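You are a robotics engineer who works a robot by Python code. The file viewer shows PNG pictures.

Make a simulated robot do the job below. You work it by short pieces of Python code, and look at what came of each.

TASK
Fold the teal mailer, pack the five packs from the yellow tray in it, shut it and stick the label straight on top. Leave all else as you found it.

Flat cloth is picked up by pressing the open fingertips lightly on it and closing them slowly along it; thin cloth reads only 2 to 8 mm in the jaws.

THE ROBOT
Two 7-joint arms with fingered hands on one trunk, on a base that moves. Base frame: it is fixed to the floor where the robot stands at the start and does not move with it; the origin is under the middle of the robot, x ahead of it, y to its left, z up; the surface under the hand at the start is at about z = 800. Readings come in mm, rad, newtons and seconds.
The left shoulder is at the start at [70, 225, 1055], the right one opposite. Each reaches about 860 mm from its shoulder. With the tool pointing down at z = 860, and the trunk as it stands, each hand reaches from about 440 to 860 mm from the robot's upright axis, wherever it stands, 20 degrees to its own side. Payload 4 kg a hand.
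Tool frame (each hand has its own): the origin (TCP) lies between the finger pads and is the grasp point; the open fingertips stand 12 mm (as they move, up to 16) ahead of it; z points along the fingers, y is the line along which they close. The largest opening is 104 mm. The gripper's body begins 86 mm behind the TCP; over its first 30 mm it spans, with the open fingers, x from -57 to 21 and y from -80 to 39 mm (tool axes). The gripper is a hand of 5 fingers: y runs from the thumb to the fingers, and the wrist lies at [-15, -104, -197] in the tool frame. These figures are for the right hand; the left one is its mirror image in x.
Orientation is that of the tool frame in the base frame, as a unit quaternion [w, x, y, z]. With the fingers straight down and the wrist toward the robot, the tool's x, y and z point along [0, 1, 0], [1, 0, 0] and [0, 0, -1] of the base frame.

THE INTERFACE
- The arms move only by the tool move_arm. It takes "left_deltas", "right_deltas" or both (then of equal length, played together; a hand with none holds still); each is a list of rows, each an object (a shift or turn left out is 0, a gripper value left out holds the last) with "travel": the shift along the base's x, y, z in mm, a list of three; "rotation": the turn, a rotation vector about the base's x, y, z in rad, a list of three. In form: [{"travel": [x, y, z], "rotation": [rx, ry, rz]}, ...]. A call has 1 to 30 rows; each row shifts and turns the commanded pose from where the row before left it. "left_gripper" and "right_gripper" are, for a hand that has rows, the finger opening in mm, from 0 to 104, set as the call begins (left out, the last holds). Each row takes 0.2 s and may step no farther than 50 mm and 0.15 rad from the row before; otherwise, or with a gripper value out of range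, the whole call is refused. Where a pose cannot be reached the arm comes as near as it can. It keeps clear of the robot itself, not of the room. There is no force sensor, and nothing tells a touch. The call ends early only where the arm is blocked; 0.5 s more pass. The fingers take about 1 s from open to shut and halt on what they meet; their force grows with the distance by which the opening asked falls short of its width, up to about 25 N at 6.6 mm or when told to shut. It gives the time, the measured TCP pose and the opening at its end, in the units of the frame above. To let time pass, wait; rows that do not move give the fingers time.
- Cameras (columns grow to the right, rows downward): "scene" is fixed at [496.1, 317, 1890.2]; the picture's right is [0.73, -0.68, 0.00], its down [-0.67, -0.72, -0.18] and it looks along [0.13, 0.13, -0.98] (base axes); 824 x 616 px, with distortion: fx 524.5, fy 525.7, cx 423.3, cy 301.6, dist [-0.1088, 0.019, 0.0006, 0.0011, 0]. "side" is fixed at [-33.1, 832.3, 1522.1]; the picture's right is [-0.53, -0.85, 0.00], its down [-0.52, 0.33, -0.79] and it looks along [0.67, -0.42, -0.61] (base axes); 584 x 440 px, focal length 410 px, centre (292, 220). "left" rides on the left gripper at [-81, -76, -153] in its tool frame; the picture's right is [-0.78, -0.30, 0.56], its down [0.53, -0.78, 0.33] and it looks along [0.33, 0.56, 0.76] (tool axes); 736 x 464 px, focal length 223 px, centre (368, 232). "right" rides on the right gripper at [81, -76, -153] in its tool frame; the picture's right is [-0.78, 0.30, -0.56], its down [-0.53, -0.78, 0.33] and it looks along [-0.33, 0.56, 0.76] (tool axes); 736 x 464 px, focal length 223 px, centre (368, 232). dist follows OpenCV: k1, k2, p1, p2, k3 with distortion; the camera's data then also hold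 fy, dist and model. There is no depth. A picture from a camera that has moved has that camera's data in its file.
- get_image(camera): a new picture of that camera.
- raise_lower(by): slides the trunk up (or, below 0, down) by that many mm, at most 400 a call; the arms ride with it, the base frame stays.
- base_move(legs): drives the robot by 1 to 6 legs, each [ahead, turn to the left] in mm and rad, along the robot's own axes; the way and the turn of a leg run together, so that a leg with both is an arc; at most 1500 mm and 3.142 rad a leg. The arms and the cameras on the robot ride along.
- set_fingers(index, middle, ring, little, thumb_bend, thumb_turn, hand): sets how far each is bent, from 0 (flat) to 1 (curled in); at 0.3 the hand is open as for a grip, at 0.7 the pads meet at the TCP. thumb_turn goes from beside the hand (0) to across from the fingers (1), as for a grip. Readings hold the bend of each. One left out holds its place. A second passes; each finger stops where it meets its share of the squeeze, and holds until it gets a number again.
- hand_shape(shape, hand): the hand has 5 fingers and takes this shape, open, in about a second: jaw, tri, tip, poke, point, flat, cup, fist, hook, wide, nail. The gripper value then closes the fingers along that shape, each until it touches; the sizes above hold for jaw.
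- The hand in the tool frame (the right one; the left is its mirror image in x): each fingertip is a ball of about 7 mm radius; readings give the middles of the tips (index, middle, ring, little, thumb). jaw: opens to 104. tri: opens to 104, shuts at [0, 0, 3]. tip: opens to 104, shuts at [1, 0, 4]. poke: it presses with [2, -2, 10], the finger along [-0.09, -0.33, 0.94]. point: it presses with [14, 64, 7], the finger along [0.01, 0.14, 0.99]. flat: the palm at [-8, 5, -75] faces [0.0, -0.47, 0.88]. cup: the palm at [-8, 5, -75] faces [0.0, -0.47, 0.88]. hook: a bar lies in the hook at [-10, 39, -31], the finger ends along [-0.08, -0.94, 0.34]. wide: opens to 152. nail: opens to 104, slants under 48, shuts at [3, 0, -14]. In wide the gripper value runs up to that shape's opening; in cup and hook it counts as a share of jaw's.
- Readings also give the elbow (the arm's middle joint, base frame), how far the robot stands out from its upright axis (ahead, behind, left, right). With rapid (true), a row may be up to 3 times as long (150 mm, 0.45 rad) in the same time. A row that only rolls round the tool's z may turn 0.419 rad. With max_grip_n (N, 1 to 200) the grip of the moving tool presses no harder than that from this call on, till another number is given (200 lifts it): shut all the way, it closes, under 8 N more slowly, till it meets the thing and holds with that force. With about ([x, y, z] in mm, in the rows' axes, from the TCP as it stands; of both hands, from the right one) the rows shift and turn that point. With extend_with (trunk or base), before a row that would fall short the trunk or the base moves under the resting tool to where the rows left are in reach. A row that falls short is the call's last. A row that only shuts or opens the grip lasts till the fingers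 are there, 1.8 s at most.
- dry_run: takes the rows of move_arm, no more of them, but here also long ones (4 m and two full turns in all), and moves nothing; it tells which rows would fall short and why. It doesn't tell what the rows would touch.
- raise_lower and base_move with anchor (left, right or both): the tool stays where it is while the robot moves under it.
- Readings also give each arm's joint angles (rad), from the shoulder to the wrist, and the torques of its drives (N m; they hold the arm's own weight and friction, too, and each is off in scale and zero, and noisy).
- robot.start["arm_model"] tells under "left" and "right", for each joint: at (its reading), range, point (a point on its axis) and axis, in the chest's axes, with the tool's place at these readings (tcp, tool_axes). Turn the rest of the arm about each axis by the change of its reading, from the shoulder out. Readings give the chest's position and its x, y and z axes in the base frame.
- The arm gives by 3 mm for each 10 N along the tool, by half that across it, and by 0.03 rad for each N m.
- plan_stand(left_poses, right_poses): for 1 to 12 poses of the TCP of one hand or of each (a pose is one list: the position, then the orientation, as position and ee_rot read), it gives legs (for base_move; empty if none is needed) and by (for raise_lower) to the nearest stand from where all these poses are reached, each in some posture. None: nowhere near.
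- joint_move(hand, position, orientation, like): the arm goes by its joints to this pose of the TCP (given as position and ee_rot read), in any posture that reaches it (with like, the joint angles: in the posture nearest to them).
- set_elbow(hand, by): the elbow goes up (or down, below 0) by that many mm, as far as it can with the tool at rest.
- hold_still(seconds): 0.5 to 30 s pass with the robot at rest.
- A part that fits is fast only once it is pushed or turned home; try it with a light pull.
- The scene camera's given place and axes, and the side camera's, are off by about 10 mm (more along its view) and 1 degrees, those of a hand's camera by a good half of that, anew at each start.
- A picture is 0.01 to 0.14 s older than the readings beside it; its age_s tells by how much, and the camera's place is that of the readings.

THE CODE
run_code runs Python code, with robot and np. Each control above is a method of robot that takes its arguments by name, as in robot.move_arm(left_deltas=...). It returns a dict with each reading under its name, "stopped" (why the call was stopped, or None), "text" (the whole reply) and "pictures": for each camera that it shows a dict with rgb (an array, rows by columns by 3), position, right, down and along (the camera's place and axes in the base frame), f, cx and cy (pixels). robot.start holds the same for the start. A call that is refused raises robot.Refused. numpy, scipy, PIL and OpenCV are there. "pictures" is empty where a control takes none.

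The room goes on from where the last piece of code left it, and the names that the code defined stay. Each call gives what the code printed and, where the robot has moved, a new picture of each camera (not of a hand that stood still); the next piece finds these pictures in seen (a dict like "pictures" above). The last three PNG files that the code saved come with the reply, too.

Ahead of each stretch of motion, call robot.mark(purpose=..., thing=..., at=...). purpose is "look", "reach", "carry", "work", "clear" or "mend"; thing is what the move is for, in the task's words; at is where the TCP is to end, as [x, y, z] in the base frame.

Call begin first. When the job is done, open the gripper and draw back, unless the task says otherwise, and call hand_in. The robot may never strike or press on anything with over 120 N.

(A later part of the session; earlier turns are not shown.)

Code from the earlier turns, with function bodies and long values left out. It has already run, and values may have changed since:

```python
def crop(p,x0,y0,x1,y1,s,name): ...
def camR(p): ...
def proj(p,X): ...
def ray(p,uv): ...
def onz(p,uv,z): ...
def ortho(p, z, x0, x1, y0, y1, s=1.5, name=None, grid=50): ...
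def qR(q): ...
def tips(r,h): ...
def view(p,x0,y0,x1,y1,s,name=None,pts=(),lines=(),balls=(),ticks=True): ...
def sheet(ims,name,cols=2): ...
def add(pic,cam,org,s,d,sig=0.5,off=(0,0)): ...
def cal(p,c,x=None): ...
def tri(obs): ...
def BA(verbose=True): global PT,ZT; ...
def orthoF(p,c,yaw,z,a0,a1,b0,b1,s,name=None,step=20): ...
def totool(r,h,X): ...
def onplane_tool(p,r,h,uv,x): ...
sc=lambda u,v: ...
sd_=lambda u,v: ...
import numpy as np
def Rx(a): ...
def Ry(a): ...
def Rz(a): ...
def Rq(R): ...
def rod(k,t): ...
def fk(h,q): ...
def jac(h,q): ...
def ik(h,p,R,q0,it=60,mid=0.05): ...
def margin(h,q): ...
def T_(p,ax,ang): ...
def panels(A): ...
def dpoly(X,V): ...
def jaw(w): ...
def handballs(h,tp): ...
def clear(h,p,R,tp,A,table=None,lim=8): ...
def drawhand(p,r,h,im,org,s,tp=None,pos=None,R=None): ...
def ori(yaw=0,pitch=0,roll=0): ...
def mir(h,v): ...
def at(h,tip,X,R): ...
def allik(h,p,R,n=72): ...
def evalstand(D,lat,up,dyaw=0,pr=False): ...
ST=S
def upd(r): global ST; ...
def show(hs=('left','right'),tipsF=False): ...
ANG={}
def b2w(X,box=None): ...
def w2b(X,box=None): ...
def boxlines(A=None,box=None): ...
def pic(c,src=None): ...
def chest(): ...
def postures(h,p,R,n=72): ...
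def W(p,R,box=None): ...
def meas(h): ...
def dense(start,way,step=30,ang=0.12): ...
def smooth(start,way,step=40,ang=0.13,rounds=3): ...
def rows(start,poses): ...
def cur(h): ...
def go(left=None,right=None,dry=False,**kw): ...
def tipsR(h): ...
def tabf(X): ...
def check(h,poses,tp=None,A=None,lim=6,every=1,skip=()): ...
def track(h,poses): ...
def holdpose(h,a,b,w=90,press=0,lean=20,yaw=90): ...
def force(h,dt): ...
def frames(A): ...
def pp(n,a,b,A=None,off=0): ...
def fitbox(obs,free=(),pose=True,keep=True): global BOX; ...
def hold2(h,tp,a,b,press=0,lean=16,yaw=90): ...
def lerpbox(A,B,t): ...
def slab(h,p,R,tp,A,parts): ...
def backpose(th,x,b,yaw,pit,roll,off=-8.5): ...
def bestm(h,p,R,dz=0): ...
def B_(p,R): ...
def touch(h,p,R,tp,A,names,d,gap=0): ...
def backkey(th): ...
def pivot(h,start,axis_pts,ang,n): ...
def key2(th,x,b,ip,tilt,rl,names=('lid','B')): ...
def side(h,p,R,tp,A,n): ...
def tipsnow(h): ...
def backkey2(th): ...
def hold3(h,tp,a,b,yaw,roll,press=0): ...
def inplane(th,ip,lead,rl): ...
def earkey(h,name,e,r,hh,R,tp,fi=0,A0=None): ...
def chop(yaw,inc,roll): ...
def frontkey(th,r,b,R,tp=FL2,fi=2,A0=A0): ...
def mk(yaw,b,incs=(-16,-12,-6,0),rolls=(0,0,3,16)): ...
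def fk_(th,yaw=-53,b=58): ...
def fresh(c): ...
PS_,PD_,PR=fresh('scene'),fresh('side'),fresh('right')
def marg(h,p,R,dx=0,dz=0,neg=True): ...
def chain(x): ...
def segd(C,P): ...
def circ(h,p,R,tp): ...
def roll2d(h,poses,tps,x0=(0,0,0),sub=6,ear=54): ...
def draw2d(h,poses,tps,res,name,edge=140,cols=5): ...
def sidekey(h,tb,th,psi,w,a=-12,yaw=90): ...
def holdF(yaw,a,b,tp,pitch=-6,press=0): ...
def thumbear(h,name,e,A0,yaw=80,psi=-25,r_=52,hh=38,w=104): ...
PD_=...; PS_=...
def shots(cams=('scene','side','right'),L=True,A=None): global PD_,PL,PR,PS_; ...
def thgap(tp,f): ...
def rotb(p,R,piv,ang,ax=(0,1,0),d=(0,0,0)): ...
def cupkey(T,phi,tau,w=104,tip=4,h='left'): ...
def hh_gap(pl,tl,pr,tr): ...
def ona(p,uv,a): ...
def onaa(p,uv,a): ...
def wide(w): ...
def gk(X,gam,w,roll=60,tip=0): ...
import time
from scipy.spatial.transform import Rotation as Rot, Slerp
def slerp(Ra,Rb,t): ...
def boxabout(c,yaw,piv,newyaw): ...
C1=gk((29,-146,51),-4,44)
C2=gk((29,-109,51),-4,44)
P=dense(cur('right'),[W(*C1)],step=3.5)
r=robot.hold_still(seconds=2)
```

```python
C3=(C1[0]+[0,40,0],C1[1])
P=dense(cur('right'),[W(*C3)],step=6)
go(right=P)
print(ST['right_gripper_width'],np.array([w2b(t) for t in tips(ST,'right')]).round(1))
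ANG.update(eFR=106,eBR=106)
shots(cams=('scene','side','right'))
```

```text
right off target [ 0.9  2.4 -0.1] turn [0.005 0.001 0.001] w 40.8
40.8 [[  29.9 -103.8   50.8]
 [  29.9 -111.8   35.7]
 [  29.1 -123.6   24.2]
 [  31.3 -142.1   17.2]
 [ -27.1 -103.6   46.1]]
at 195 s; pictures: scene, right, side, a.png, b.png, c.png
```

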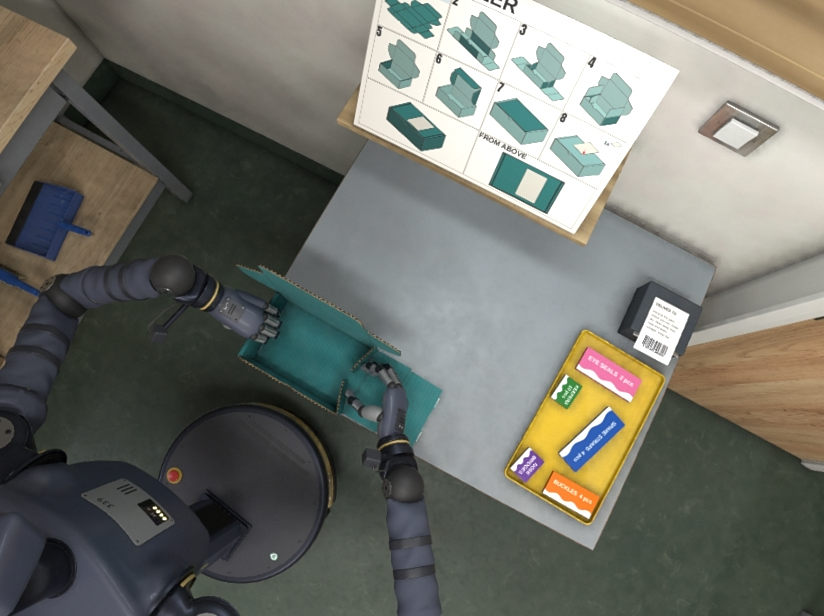

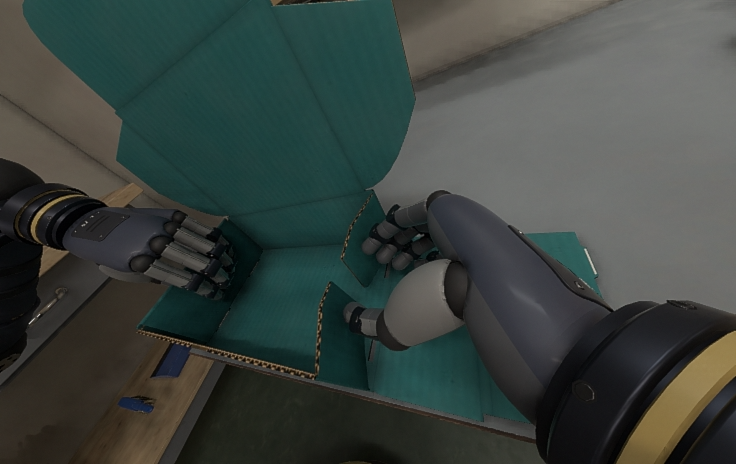

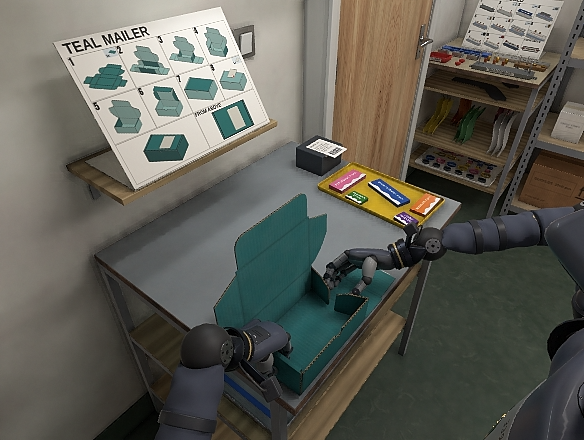

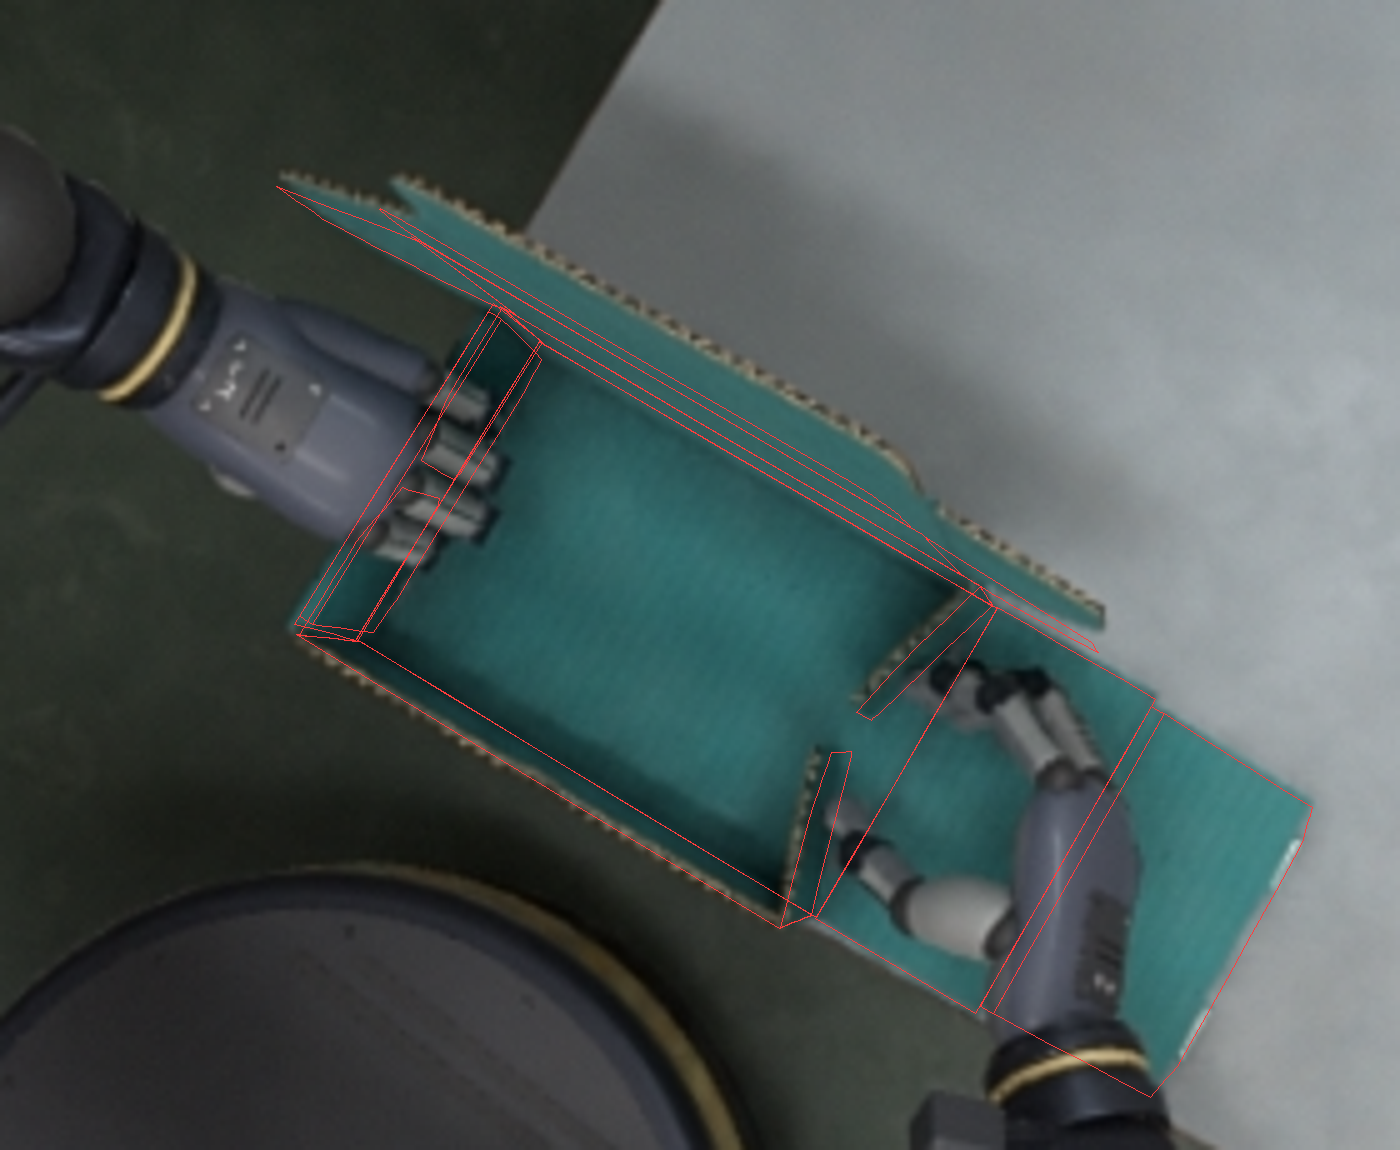

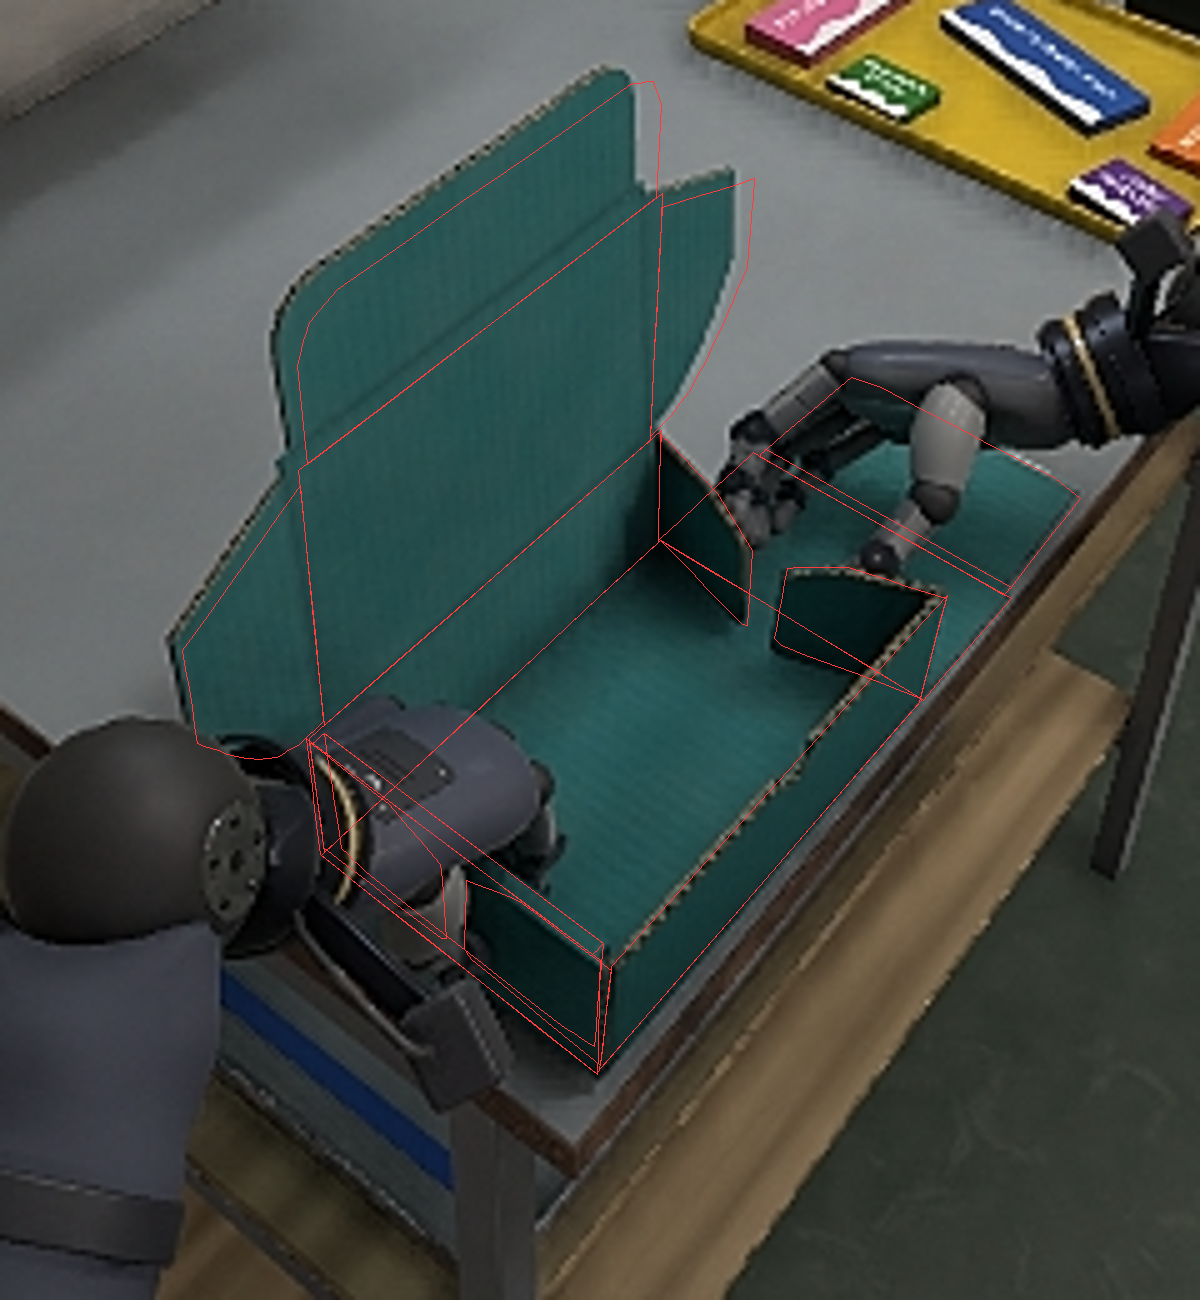

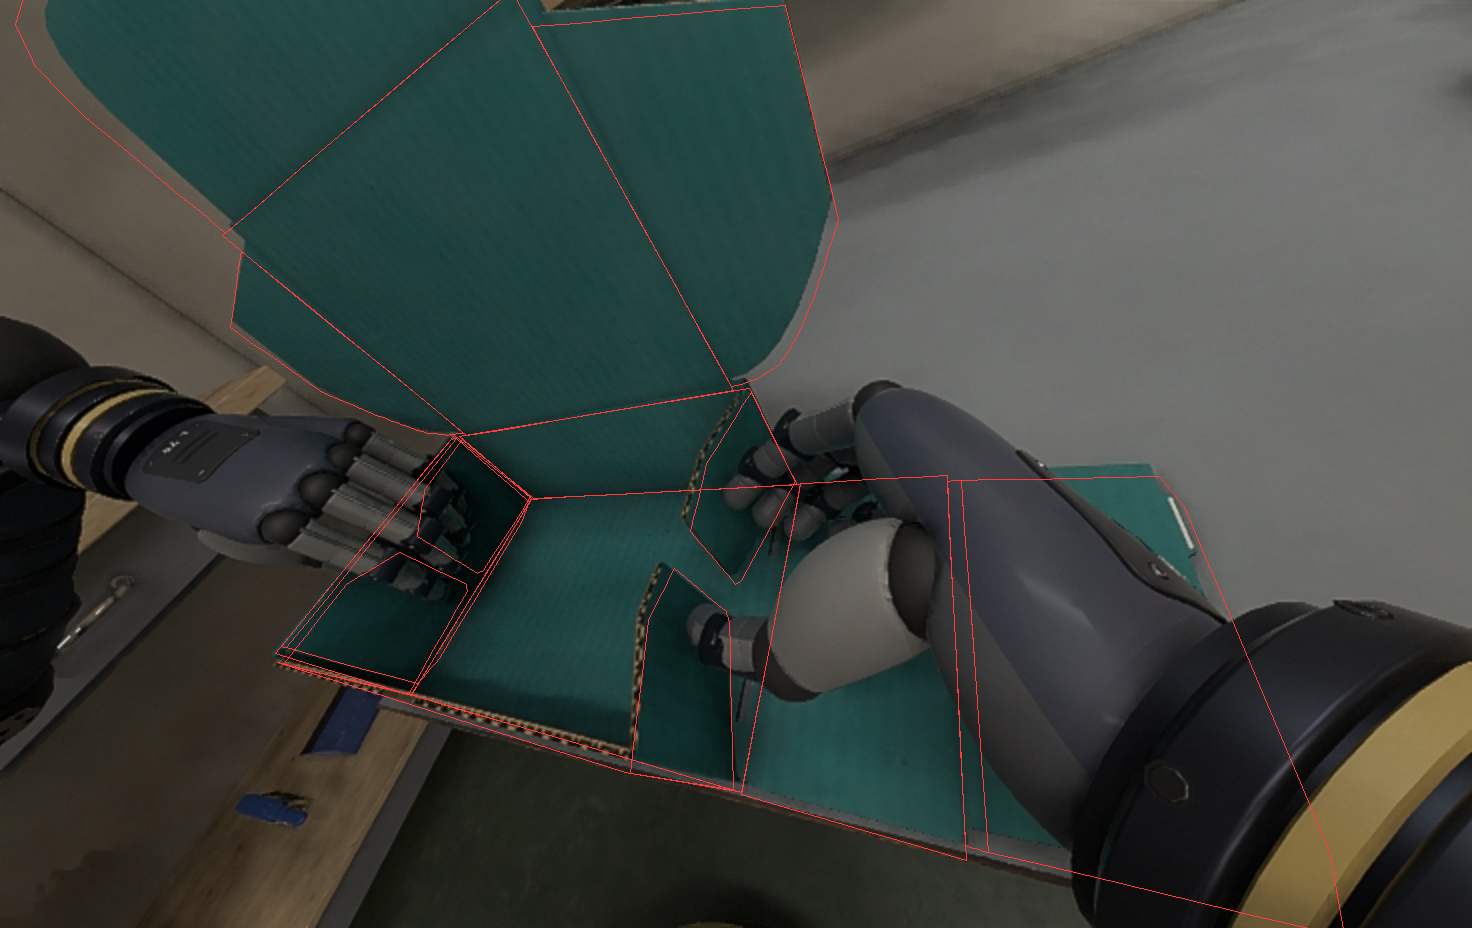

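```python
t0=time.time()
for i in range(4):
    r=robot.hold_still(seconds=30); upd(r)
    print(r['time'], r['right_gripper_width'], r['right_bend'], round(time.time()-t0))
print(np.array([w2b(t) for t in tips(ST,'right')]).round(1))
```

```text
224.5 40.6 [0.54, 0.53, 0.53, 0.53, 0.55, 1.0] 41
254.5 40.6 [0.54, 0.53, 0.53, 0.53, 0.55, 1.0] 83
284.5 40.6 [0.54, 0.53, 0.53, 0.53, 0.55, 1.0] 117
314.5 40.6 [0.54, 0.53, 0.53, 0.53, 0.55, 1.0] 151
[[  29.9 -105.    50.4]
 [  29.9 -113.1   35.3]
 [  29.2 -124.8   23.7]
 [  31.4 -143.3   16.7]
 [ -26.  -105.5   45.2]]
at 315 s; pictures: scene, side
```

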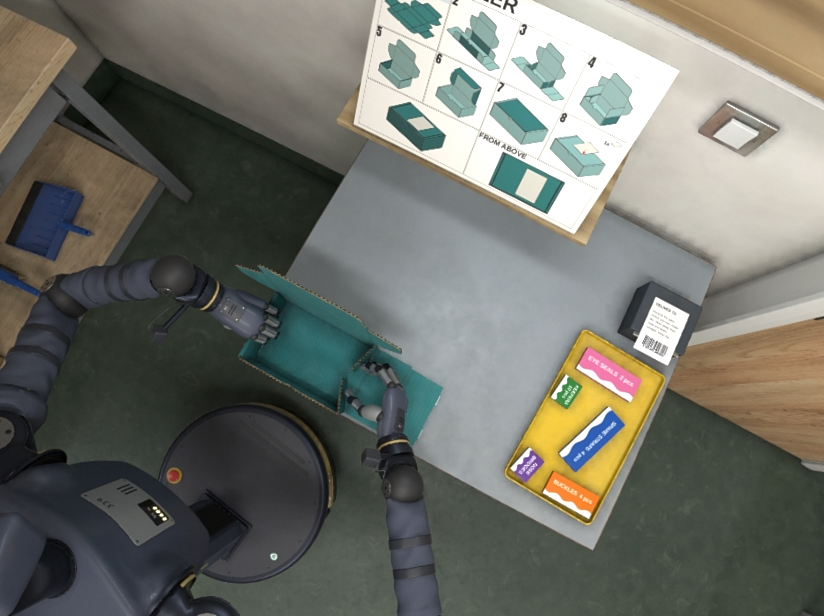

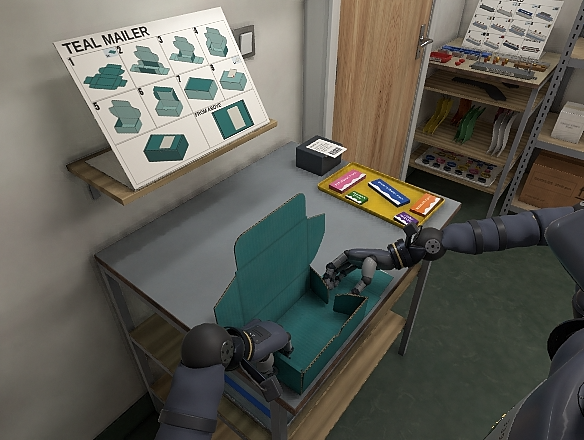

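```python
C4=(C1[0]+[0,-2,0],C1[1])
robot.mark(purpose='clear',thing='right ears of the teal mailer',at=[float(x) for x in W(*C4)[0]])
P=dense(cur('right'),[W(*C4)],step=9)
go(right=P)
print(ST['right_gripper_width'],np.array([w2b(t) for t in tips(ST,'right')]).round(1))
ANG.update(eFR=72,eBR=72)
shots(cams=('scene','side','right'))
```

```text
right off target [ 0.7  2.8 -0.5] turn [ 0.007 -0.001  0.002] w 43.0
43.0 [[  30.2 -145.2   49.1]
 [  29.9 -153.3   35.4]
 [  29.1 -165.1   23.8]
 [  31.4 -183.6   16.8]
 [ -27.7 -144.4   45.8]]
at 316 s; pictures: scene, right, side, a.png, b.png, c.png
```

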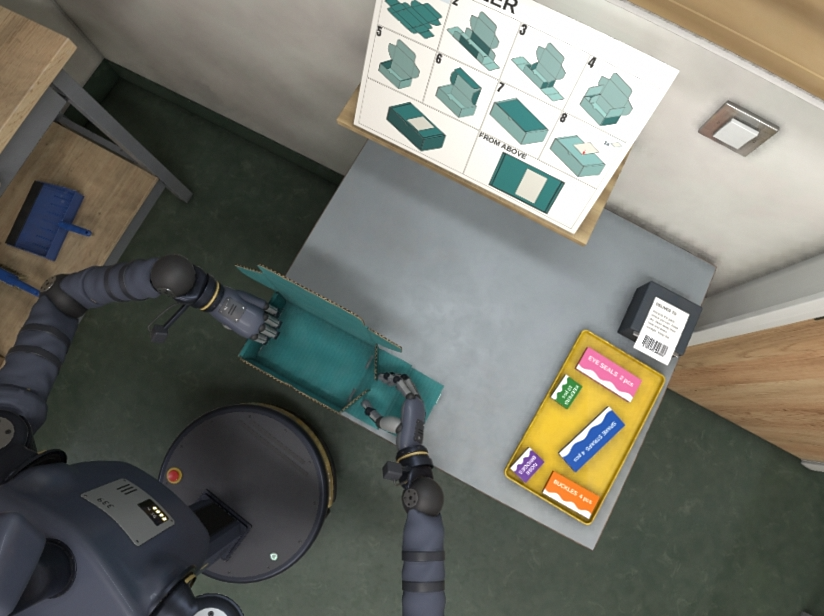

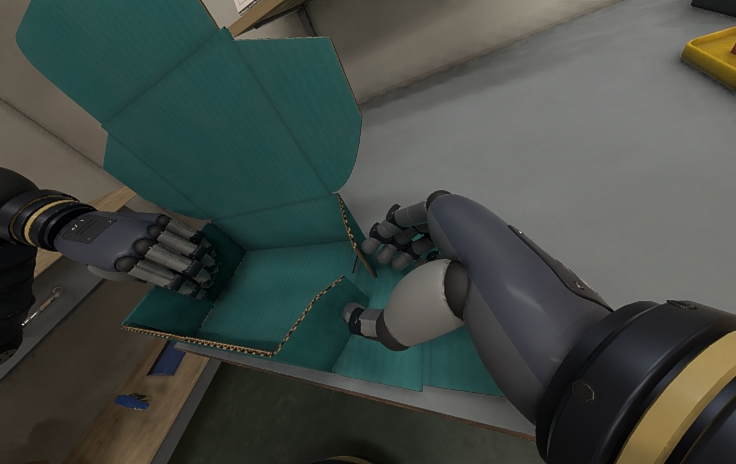

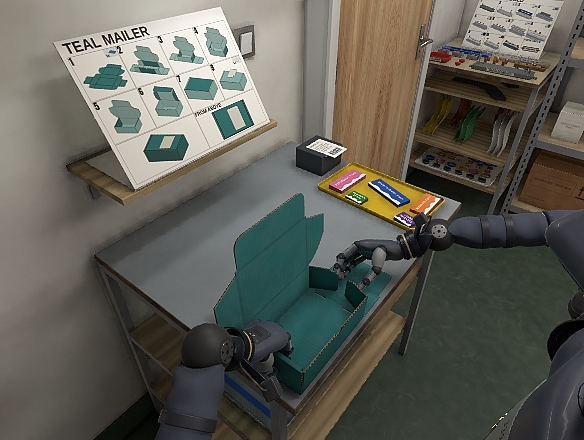

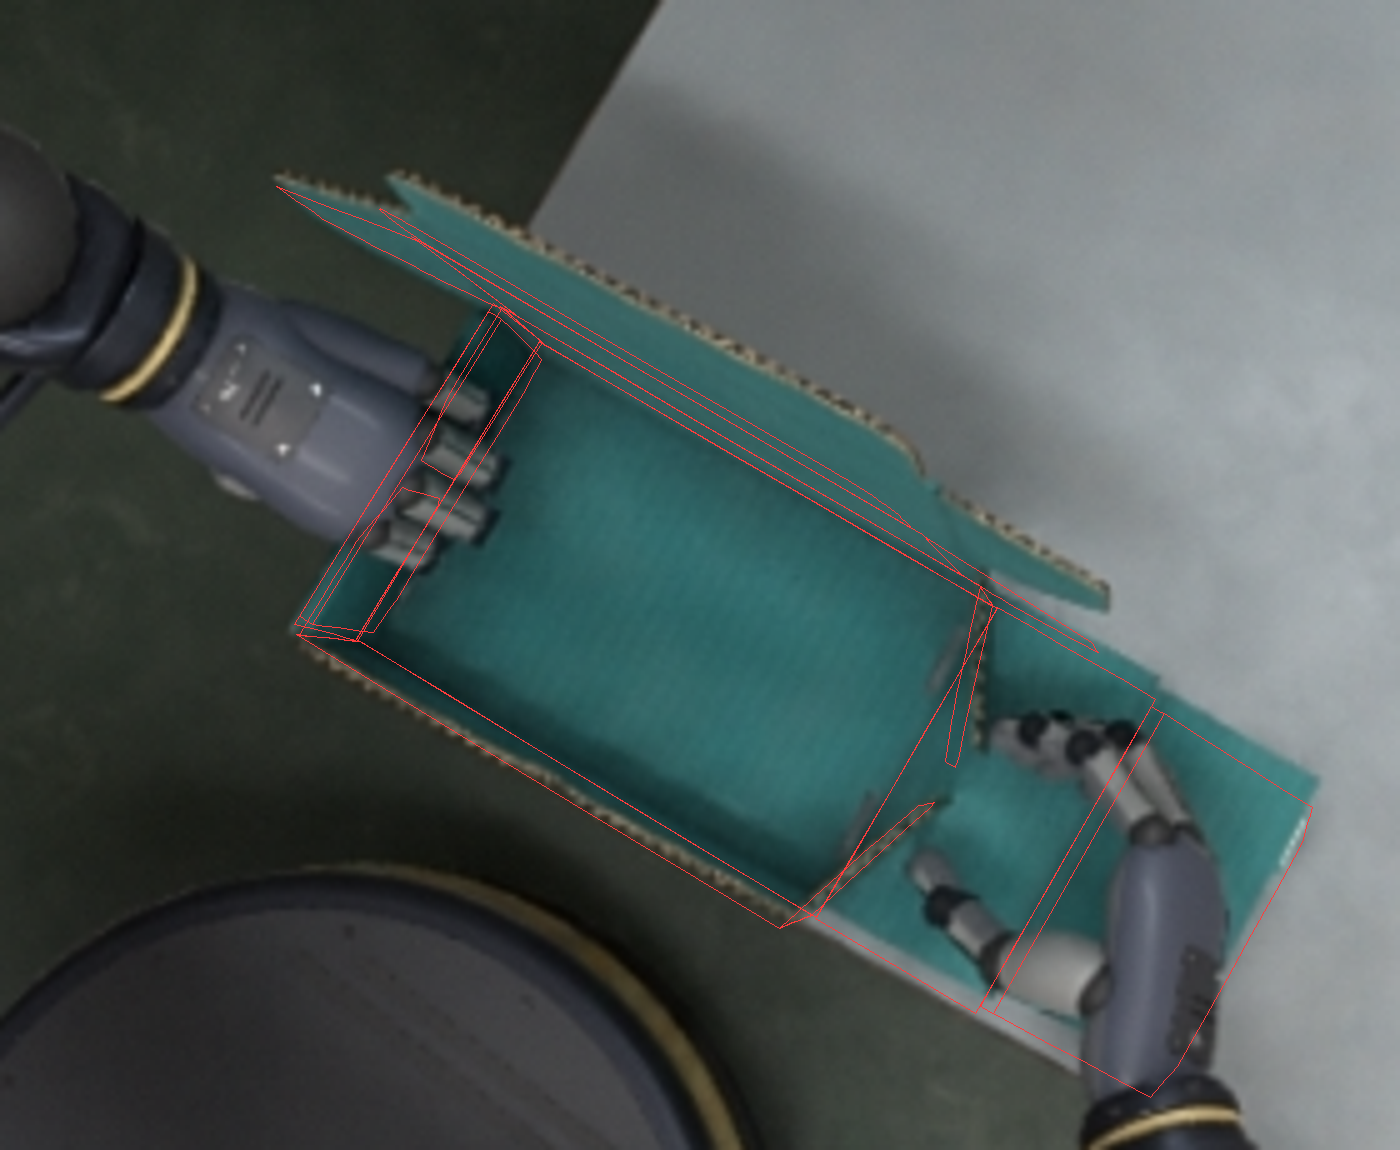

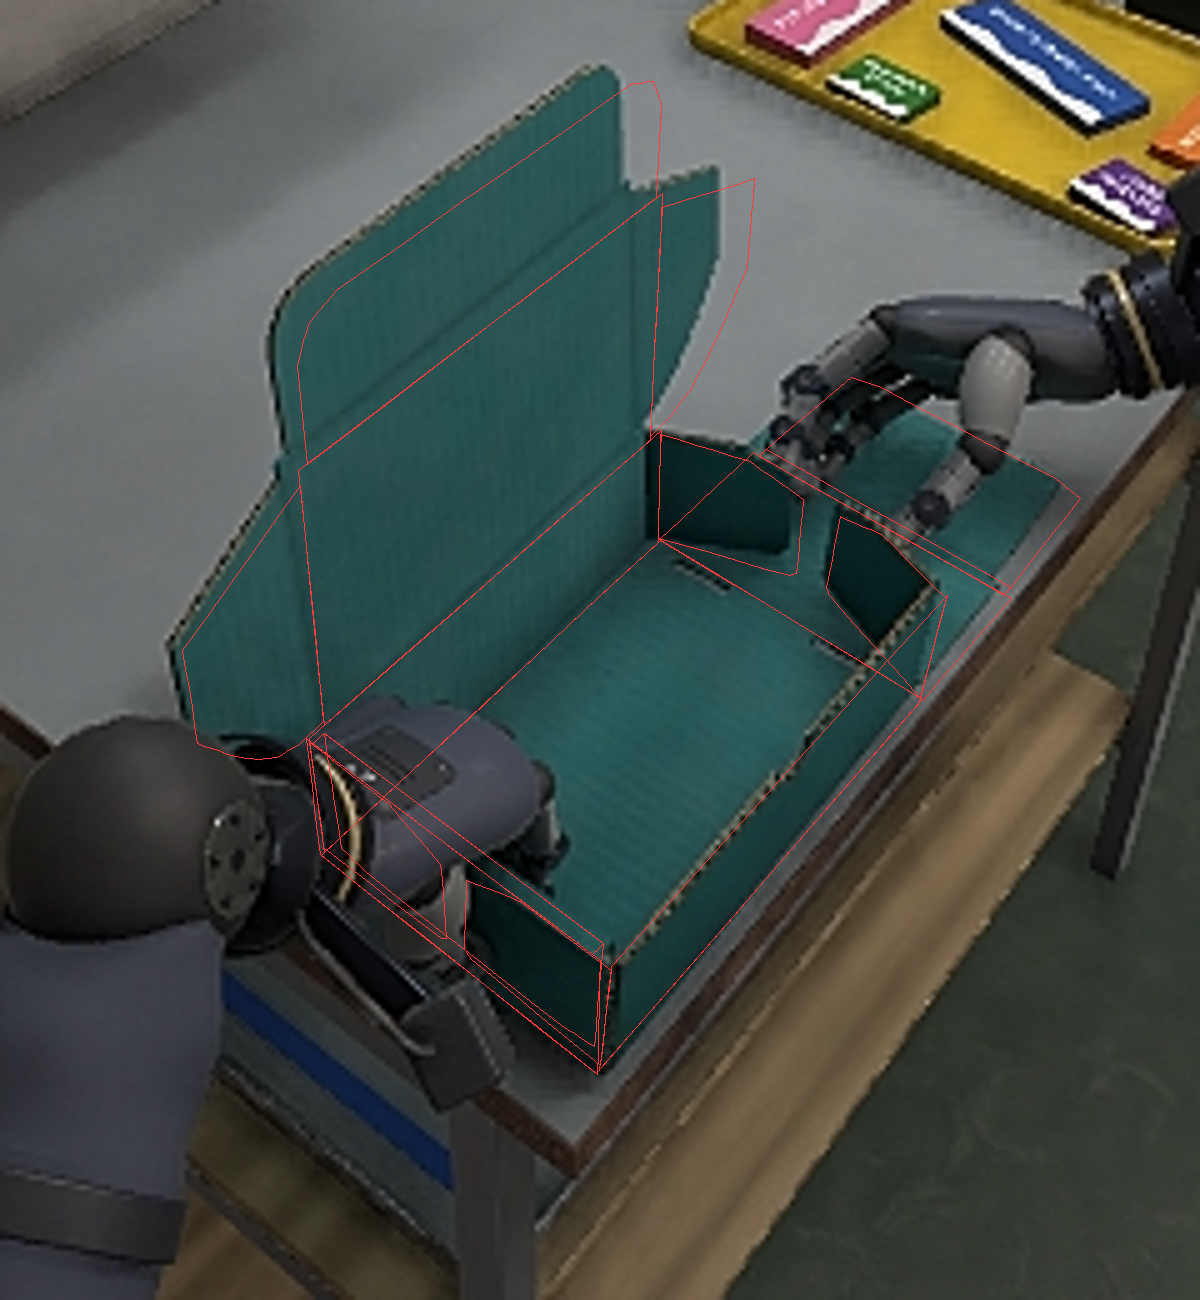

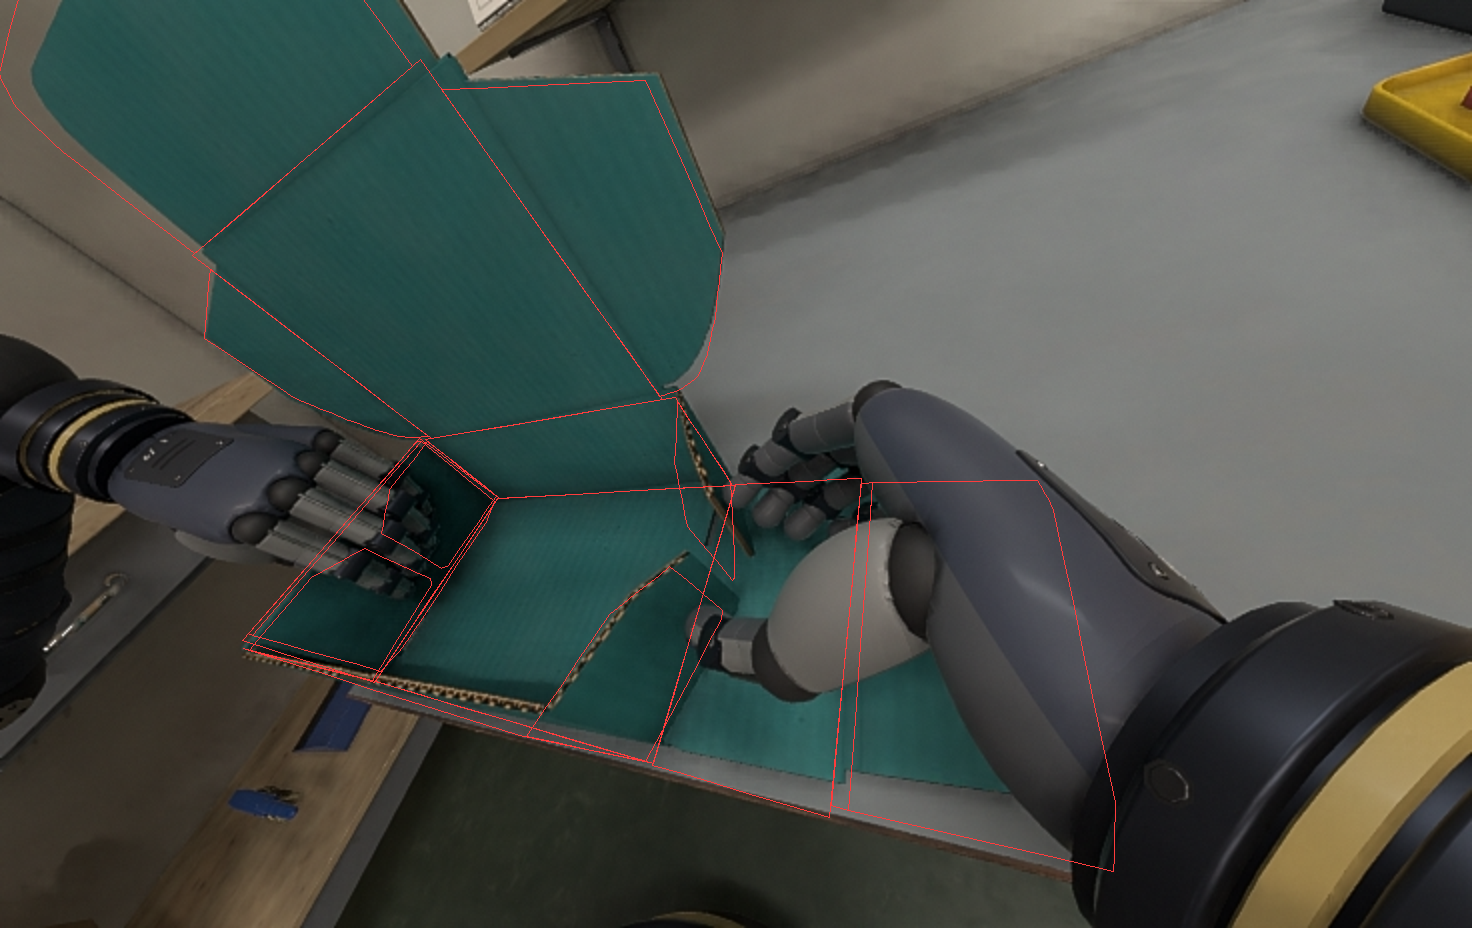

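```python
print(np.round(panels(dict(ANG,F=0,B=0,eFR=0,eBR=0))['eFR'],1))
obs=[(PS_,(180,230),5,[('iR',70,-264,1321,779),('oR',72,-187,1159,678),('F',-144.5,-110,790,916),('B',144.5,-110,985,572),('F',-144.5,110,294,634),('eFR',-133,-177.5,948,798),('eBR',133,-177.5,978,745)]),
     (PD_,(180,180),5,[('iR',-70,-264,1060,480),('F',-144.5,110,614,966),('F',-144.5,-110,938,583),('B',144.5,-110,648,428),('eFR',-133,-177.5,835,505),('eBR',133,-177.5,793,480)]),
     (PR,(0,0),2,[('F',-144.5,-110,545,711),('oR',-72,-187,845,783),('eFR',-133,-177.5,686,552),('B',144.5,-110,679,389)])]
fitbox(obs,free=('F','B','eFR','eBR'),pose=True)
print(B_(*meas('left'))[0].round(1))
print(np.array([w2b(t) for t in tips(ST,'right')]).round(1))
print(clear('right',*B_(*meas('right')),tipsR('right'),ANG,tabf,14))
```

```text
[[ -75.  -110.     1. ]
 [ -75.  -174.     1. ]
 [ -78.  -177.5    1. ]
 [-126.  -177.5    1. ]
 [-140.  -152.     1. ]
 [-142.  -110.     1. ]]
fit [406.1 528.5 799.8] 20.03 table p,q [ 82.9 142.4] {'F': 87.4, 'B': 89.5, 'eFR': 65.3, 'eBR': 65.8} res [2.4 1.1 1.7 0.5 2.5 1.6 1.  2.1 1.7 0.7 0.5 3.5 2.2 2.  0.9 2.7 1. ]
[-13.1 115.9  32.1]
[[  21.9 -144.8   49.1]
 [  21.3 -152.9   35.4]
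 [  20.1 -164.6   23.8]
 [  21.7 -183.2   16.8]
 [ -35.9 -142.    45.8]]
[(3.1, 'f0', 'eBR'), (5.2, 'th', 'eFR'), (7.8, 'f3', 'oR'), (8.3, 'f3', 'sR'), (9.9, 'f3', 'TABLE'), (10.3, 'f1', 'eBR'), (10.3, 'f3', 'iR')]
at 316 s; pictures: none, as the robot has not moved
```

```python
pL,RL=B_(*cur('left')); print(pL.round(1), Rot.from_matrix(RL@ori(-90,0).T).as_rotvec(degrees=True).round(1))
piv=np.array([0,-112,1.])
for th in (0,15,30,35,40,45,50):
    p,R=rotb(pL,RL,piv,th,ax=(1,0,0))
    o=[]
    for dz in (0,60,120,180):
        m,q,e=marg('left',*W(p,R),0,dz); o.append(round(float(m),2))
    print(th,p.round(0),(p+R@np.array([15,-104,-197])).round(0),o, None if q is None else np.round(marg('left',*W(p,R),0,0)[1],2) if marg('left',*W(p,R),0,0)[1] is not None else None)
for th in (25,30,35,40,45):
    PLr=[W(*rotb(pL,RL,piv,t,ax=(1,0,0))) for t in np.arange(2.5,th+.1,2.5)]
    print(th,end=' '); track('left',PLr)
```

```text
[-15.  117.3  30.6] [-6. -0.  0.]
0 [-15. 117.  31.] [ -0. 241. 216.] [0.56, 0.61, 0.69, 0.81] [ 0.79  0.61 -0.71  1.95  1.39 -1.39 -0.45]
15 [-15. 102.  89.] [ -0. 174. 300.] [0.64, 0.64, 0.67, 0.74] [ 1.44  0.62 -1.29  1.87  1.63 -1.31 -0.2 ]
30 [-15.  72. 141.] [ -0.  87. 364.] [0.71, 0.77, 0.77, 0.78] [ 2.03  0.35 -1.85  1.65  2.05 -1.21 -0.23]
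35 [-15.  59. 157.] [ -0.  54. 379.] [0.65, 0.67, 0.68, 0.68] [ 2.01  0.26 -1.78  1.55  2.02 -1.35 -0.2 ]
40 [-15.  45. 171.] [ -0.  21. 393.] [0.55, 0.57, 0.58, 0.58] [ 2.06  0.15 -1.83  1.44  2.09 -1.42 -0.23]
45 [-15.  29. 184.] [ -0. -14. 403.] [0.44, 0.46, 0.47, 0.48] [ 2.03  0.05 -1.77  1.31  2.05 -1.57 -0.22]
50 [-15.  13. 196.] [ -0. -49. 410.] [0.33, 0.35, 0.37, 0.37] [ 2.05 -0.08 -1.81  1.16  2.09 -1.65 -0.26]
25 left end q [ 1.43  0.4  -1.13  1.74  1.54 -1.66 -0.13] least margin 0.35 elbow [ 214.  883. 1026.]
30 left end q [ 1.53  0.33 -1.21  1.65  1.59 -1.69 -0.11] least margin 0.31 elbow [ 228.  862. 1058.]
35 left end q [ 1.63  0.25 -1.29  1.55  1.65 -1.73 -0.1 ] least margin 0.28 elbow [ 239.  837. 1089.]
40 left end q [ 1.72  0.16 -1.37  1.44  1.7  -1.76 -0.11] least margin 0.25 elbow [ 246.  808. 1117.]
45 left end q [ 1.8   0.06 -1.45  1.31  1.76 -1.79 -0.14] least margin 0.22 elbow [ 250.  774. 1142.]
at 316 s; pictures: none, as the robot has not moved
```

```python
pR,RR=B_(*meas('right')); tpR=tipsR('right')
def inrot(p,R,th): return rotb(p,R,piv,-th,ax=(1,0,0))
def earang(p,R,tp,th):
    out=[]
    for e in ('eFR','eBR'):
        for ang in range(65,125):
            A=dict(ANG,oR=th); A[e]=ang
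            c=[x for x in clear('right',p,R,tp,A,None,3) if x[2]==e]
            # ear must lie inside of the fingertips
            X=(p+np.array(tp)@R.T)[4 if e=='eFR' else 0]
            s=-1 if e=='eFR' else 1
            n=np.array([np.cos(np.radians(ang))*s,-np.sin(np.radians(ang))])
            d=(X[:2]-np.array([73*s,-110]))@n
            if d>9: break
        out.append(ang)
    return out
for th in (0,5,10,15,20,25,30,35,40,45):
    db=8*min(1,th/5) if th<20 else 8-8*(th-20)/20
    p,R=inrot(pR+[7,db,-8],RR,th)
    e=earang(p,R,tpR,th); A=dict(ANG,oR=th,eFR=e[0],eBR=e[1])
    lift=[round((67.5*np.cos(np.radians(x))-2)*np.tan(np.radians(th)),1) for x in e]
    print(th,e,lift,(p+tpR@R.T)[[0,4]].round(0).tolist(),clear('right',p,R,tpR,A,None,12))
```

```text
0 [65, 65] [np.float64(0.0), np.float64(0.0)] [[29.0, -145.0, 41.0], [-29.0, -142.0, 38.0]] [(-0.2, 'f3', 'oR'), (0.7, 'f3', 'sR'), (2.1, 'th', 'eFR'), (2.7, 'f3', 'iR'), (5.2, 'f0', 'eBR'), (6.8, 'f2', 'oR')]
5 [76, 73] [np.float64(1.3), np.float64(1.6)] [[29.0, -133.0, 43.0], [-29.0, -131.0, 40.0]] [(-0.2, 'f3', 'oR'), (1.3, 'th', 'eFR'), (1.5, 'f0', 'eBR'), (3.7, 'f3', 'sR'), (5.7, 'f3', 'iR'), (6.8, 'f2', 'oR'), (10.2, 'f1', 'eBR')]
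10 [80, 77] [np.float64(1.7), np.float64(2.3)] [[29.0, -129.0, 45.0], [-29.0, -127.0, 41.0]] [(-0.2, 'f3', 'oR'), (1.2, 'f0', 'eBR'), (1.3, 'th', 'eFR'), (3.7, 'f3', 'sR'), (5.7, 'f3', 'iR'), (6.8, 'f2', 'oR'), (11.2, 'f1', 'eBR')]
15 [84, 82] [np.float64(1.4), np.float64(2.0)] [[29.0, -126.0, 46.0], [-29.0, -124.0, 42.0]] [(-0.2, 'f3', 'oR'), (1.0, 'th', 'eFR'), (1.4, 'f0', 'eBR'), (3.7, 'f3', 'sR'), (5.7, 'f3', 'iR'), (6.8, 'f2', 'oR')]
20 [89, 87] [np.float64(-0.3), np.float64(0.6)] [[29.0, -122.0, 47.0], [-29.0, -120.0, 43.0]] [(-0.2, 'f3', 'oR'), (1.3, 'f0', 'eBR'), (1.3, 'th', 'eFR'), (3.7, 'f3', 'sR'), (5.7, 'f3', 'iR'), (6.8, 'f2', 'oR')]
25 [92, 90] [np.float64(-2.0), np.float64(-0.9)] [[29.0, -119.0, 49.0], [-29.0, -118.0, 44.0]] [(-0.2, 'f3', 'oR'), (1.4, 'f0', 'eBR'), (1.8, 'th', 'eFR'), (2.7, 'f3', 'sR'), (4.8, 'f3', 'iR'), (6.8, 'f2', 'oR')]
30 [94, 93] [np.float64(-3.9), np.float64(-3.2)] [[29.0, -117.0, 50.0], [-29.0, -116.0, 46.0]] [(-0.2, 'f3', 'oR'), (1.2, 'f0', 'eBR'), (1.3, 'th', 'eFR'), (2.1, 'f3', 'sR'), (4.1, 'f3', 'iR'), (6.8, 'f2', 'oR')]
35 [97, 97] [np.float64(-7.2), np.float64(-7.2)] [[29.0, -114.0, 52.0], [-29.0, -114.0, 47.0]] [(-0.2, 'f3', 'oR'), (1.3, 'th', 'eFR'), (1.5, 'f0', 'eBR'), (1.7, 'f3', 'sR'), (3.7, 'f3', 'iR'), (6.8, 'f2', 'oR')]
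40 [101, 100] [np.float64(-12.5), np.float64(-11.5)] [[29.0, -111.0, 53.0], [-29.0, -111.0, 48.0]] [(-0.2, 'f3', 'oR'), (0.7, 'f3', 'sR'), (0.9, 'f0', 'eBR'), (1.9, 'th', 'eFR'), (2.7, 'f3', 'iR'), (6.8, 'f2', 'oR')]
45 [104, 104] [np.float64(-18.3), np.float64(-18.3)] [[29.0, -108.0, 54.0], [-29.0, -109.0, 50.0]] [(-0.2, 'f3', 'oR'), (0.0, 'f3', 'sR'), (0.9, 'f0', 'eBR'), (1.6, 'th', 'eFR'), (2.1, 'f3', 'iR'), (6.8, 'f2', 'oR')]
at 316 s; pictures: none, as the robot has not moved
```

```python
pRc,RRc=B_(*cur('right'))
dR_=np.array([7,5,-8.])+(pR-pRc)*0
TH=[1,3,6,9.5,13,16.5,20]
PLr=[W(*rotb(pL,RL,piv,t,ax=(1,0,0))) for t in TH]
PRr=[W(pRc+dR_*min(1,(i+1)/2),RRc) for i in range(len(TH))]
robot.mark(purpose='work',thing='right side wall of the teal mailer',at=[float(x) for x in W(*rotb(pL,RL,piv,42,ax=(1,0,0)))[0]])
go(left=PLr,right=PRr)
print(np.array([w2b(t) for t in tips(ST,'right')]).round(1))
def boxlinesT(th,A=None,pv=piv):
    A=dict(ANG if A is None else A); Q=rod(np.array([1.,0,0]),np.radians(th)); out=[]
    for n,V in panels(A).items():
        V=np.array([b2w(pv+Q@(v-pv)) for v in V]); out.append(V)
    return out
import inspect
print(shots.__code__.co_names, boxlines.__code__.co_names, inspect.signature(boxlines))
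shots(cams=('scene','side','right'),L=False)
```

```text
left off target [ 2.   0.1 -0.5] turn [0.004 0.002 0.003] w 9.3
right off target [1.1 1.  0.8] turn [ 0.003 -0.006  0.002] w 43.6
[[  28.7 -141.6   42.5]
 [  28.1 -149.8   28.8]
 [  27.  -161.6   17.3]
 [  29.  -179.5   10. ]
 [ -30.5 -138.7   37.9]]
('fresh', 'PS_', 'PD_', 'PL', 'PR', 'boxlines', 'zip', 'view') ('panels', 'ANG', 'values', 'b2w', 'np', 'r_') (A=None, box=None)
at 318 s; pictures: scene, right, left, side, a.png, b.png, c.png
```

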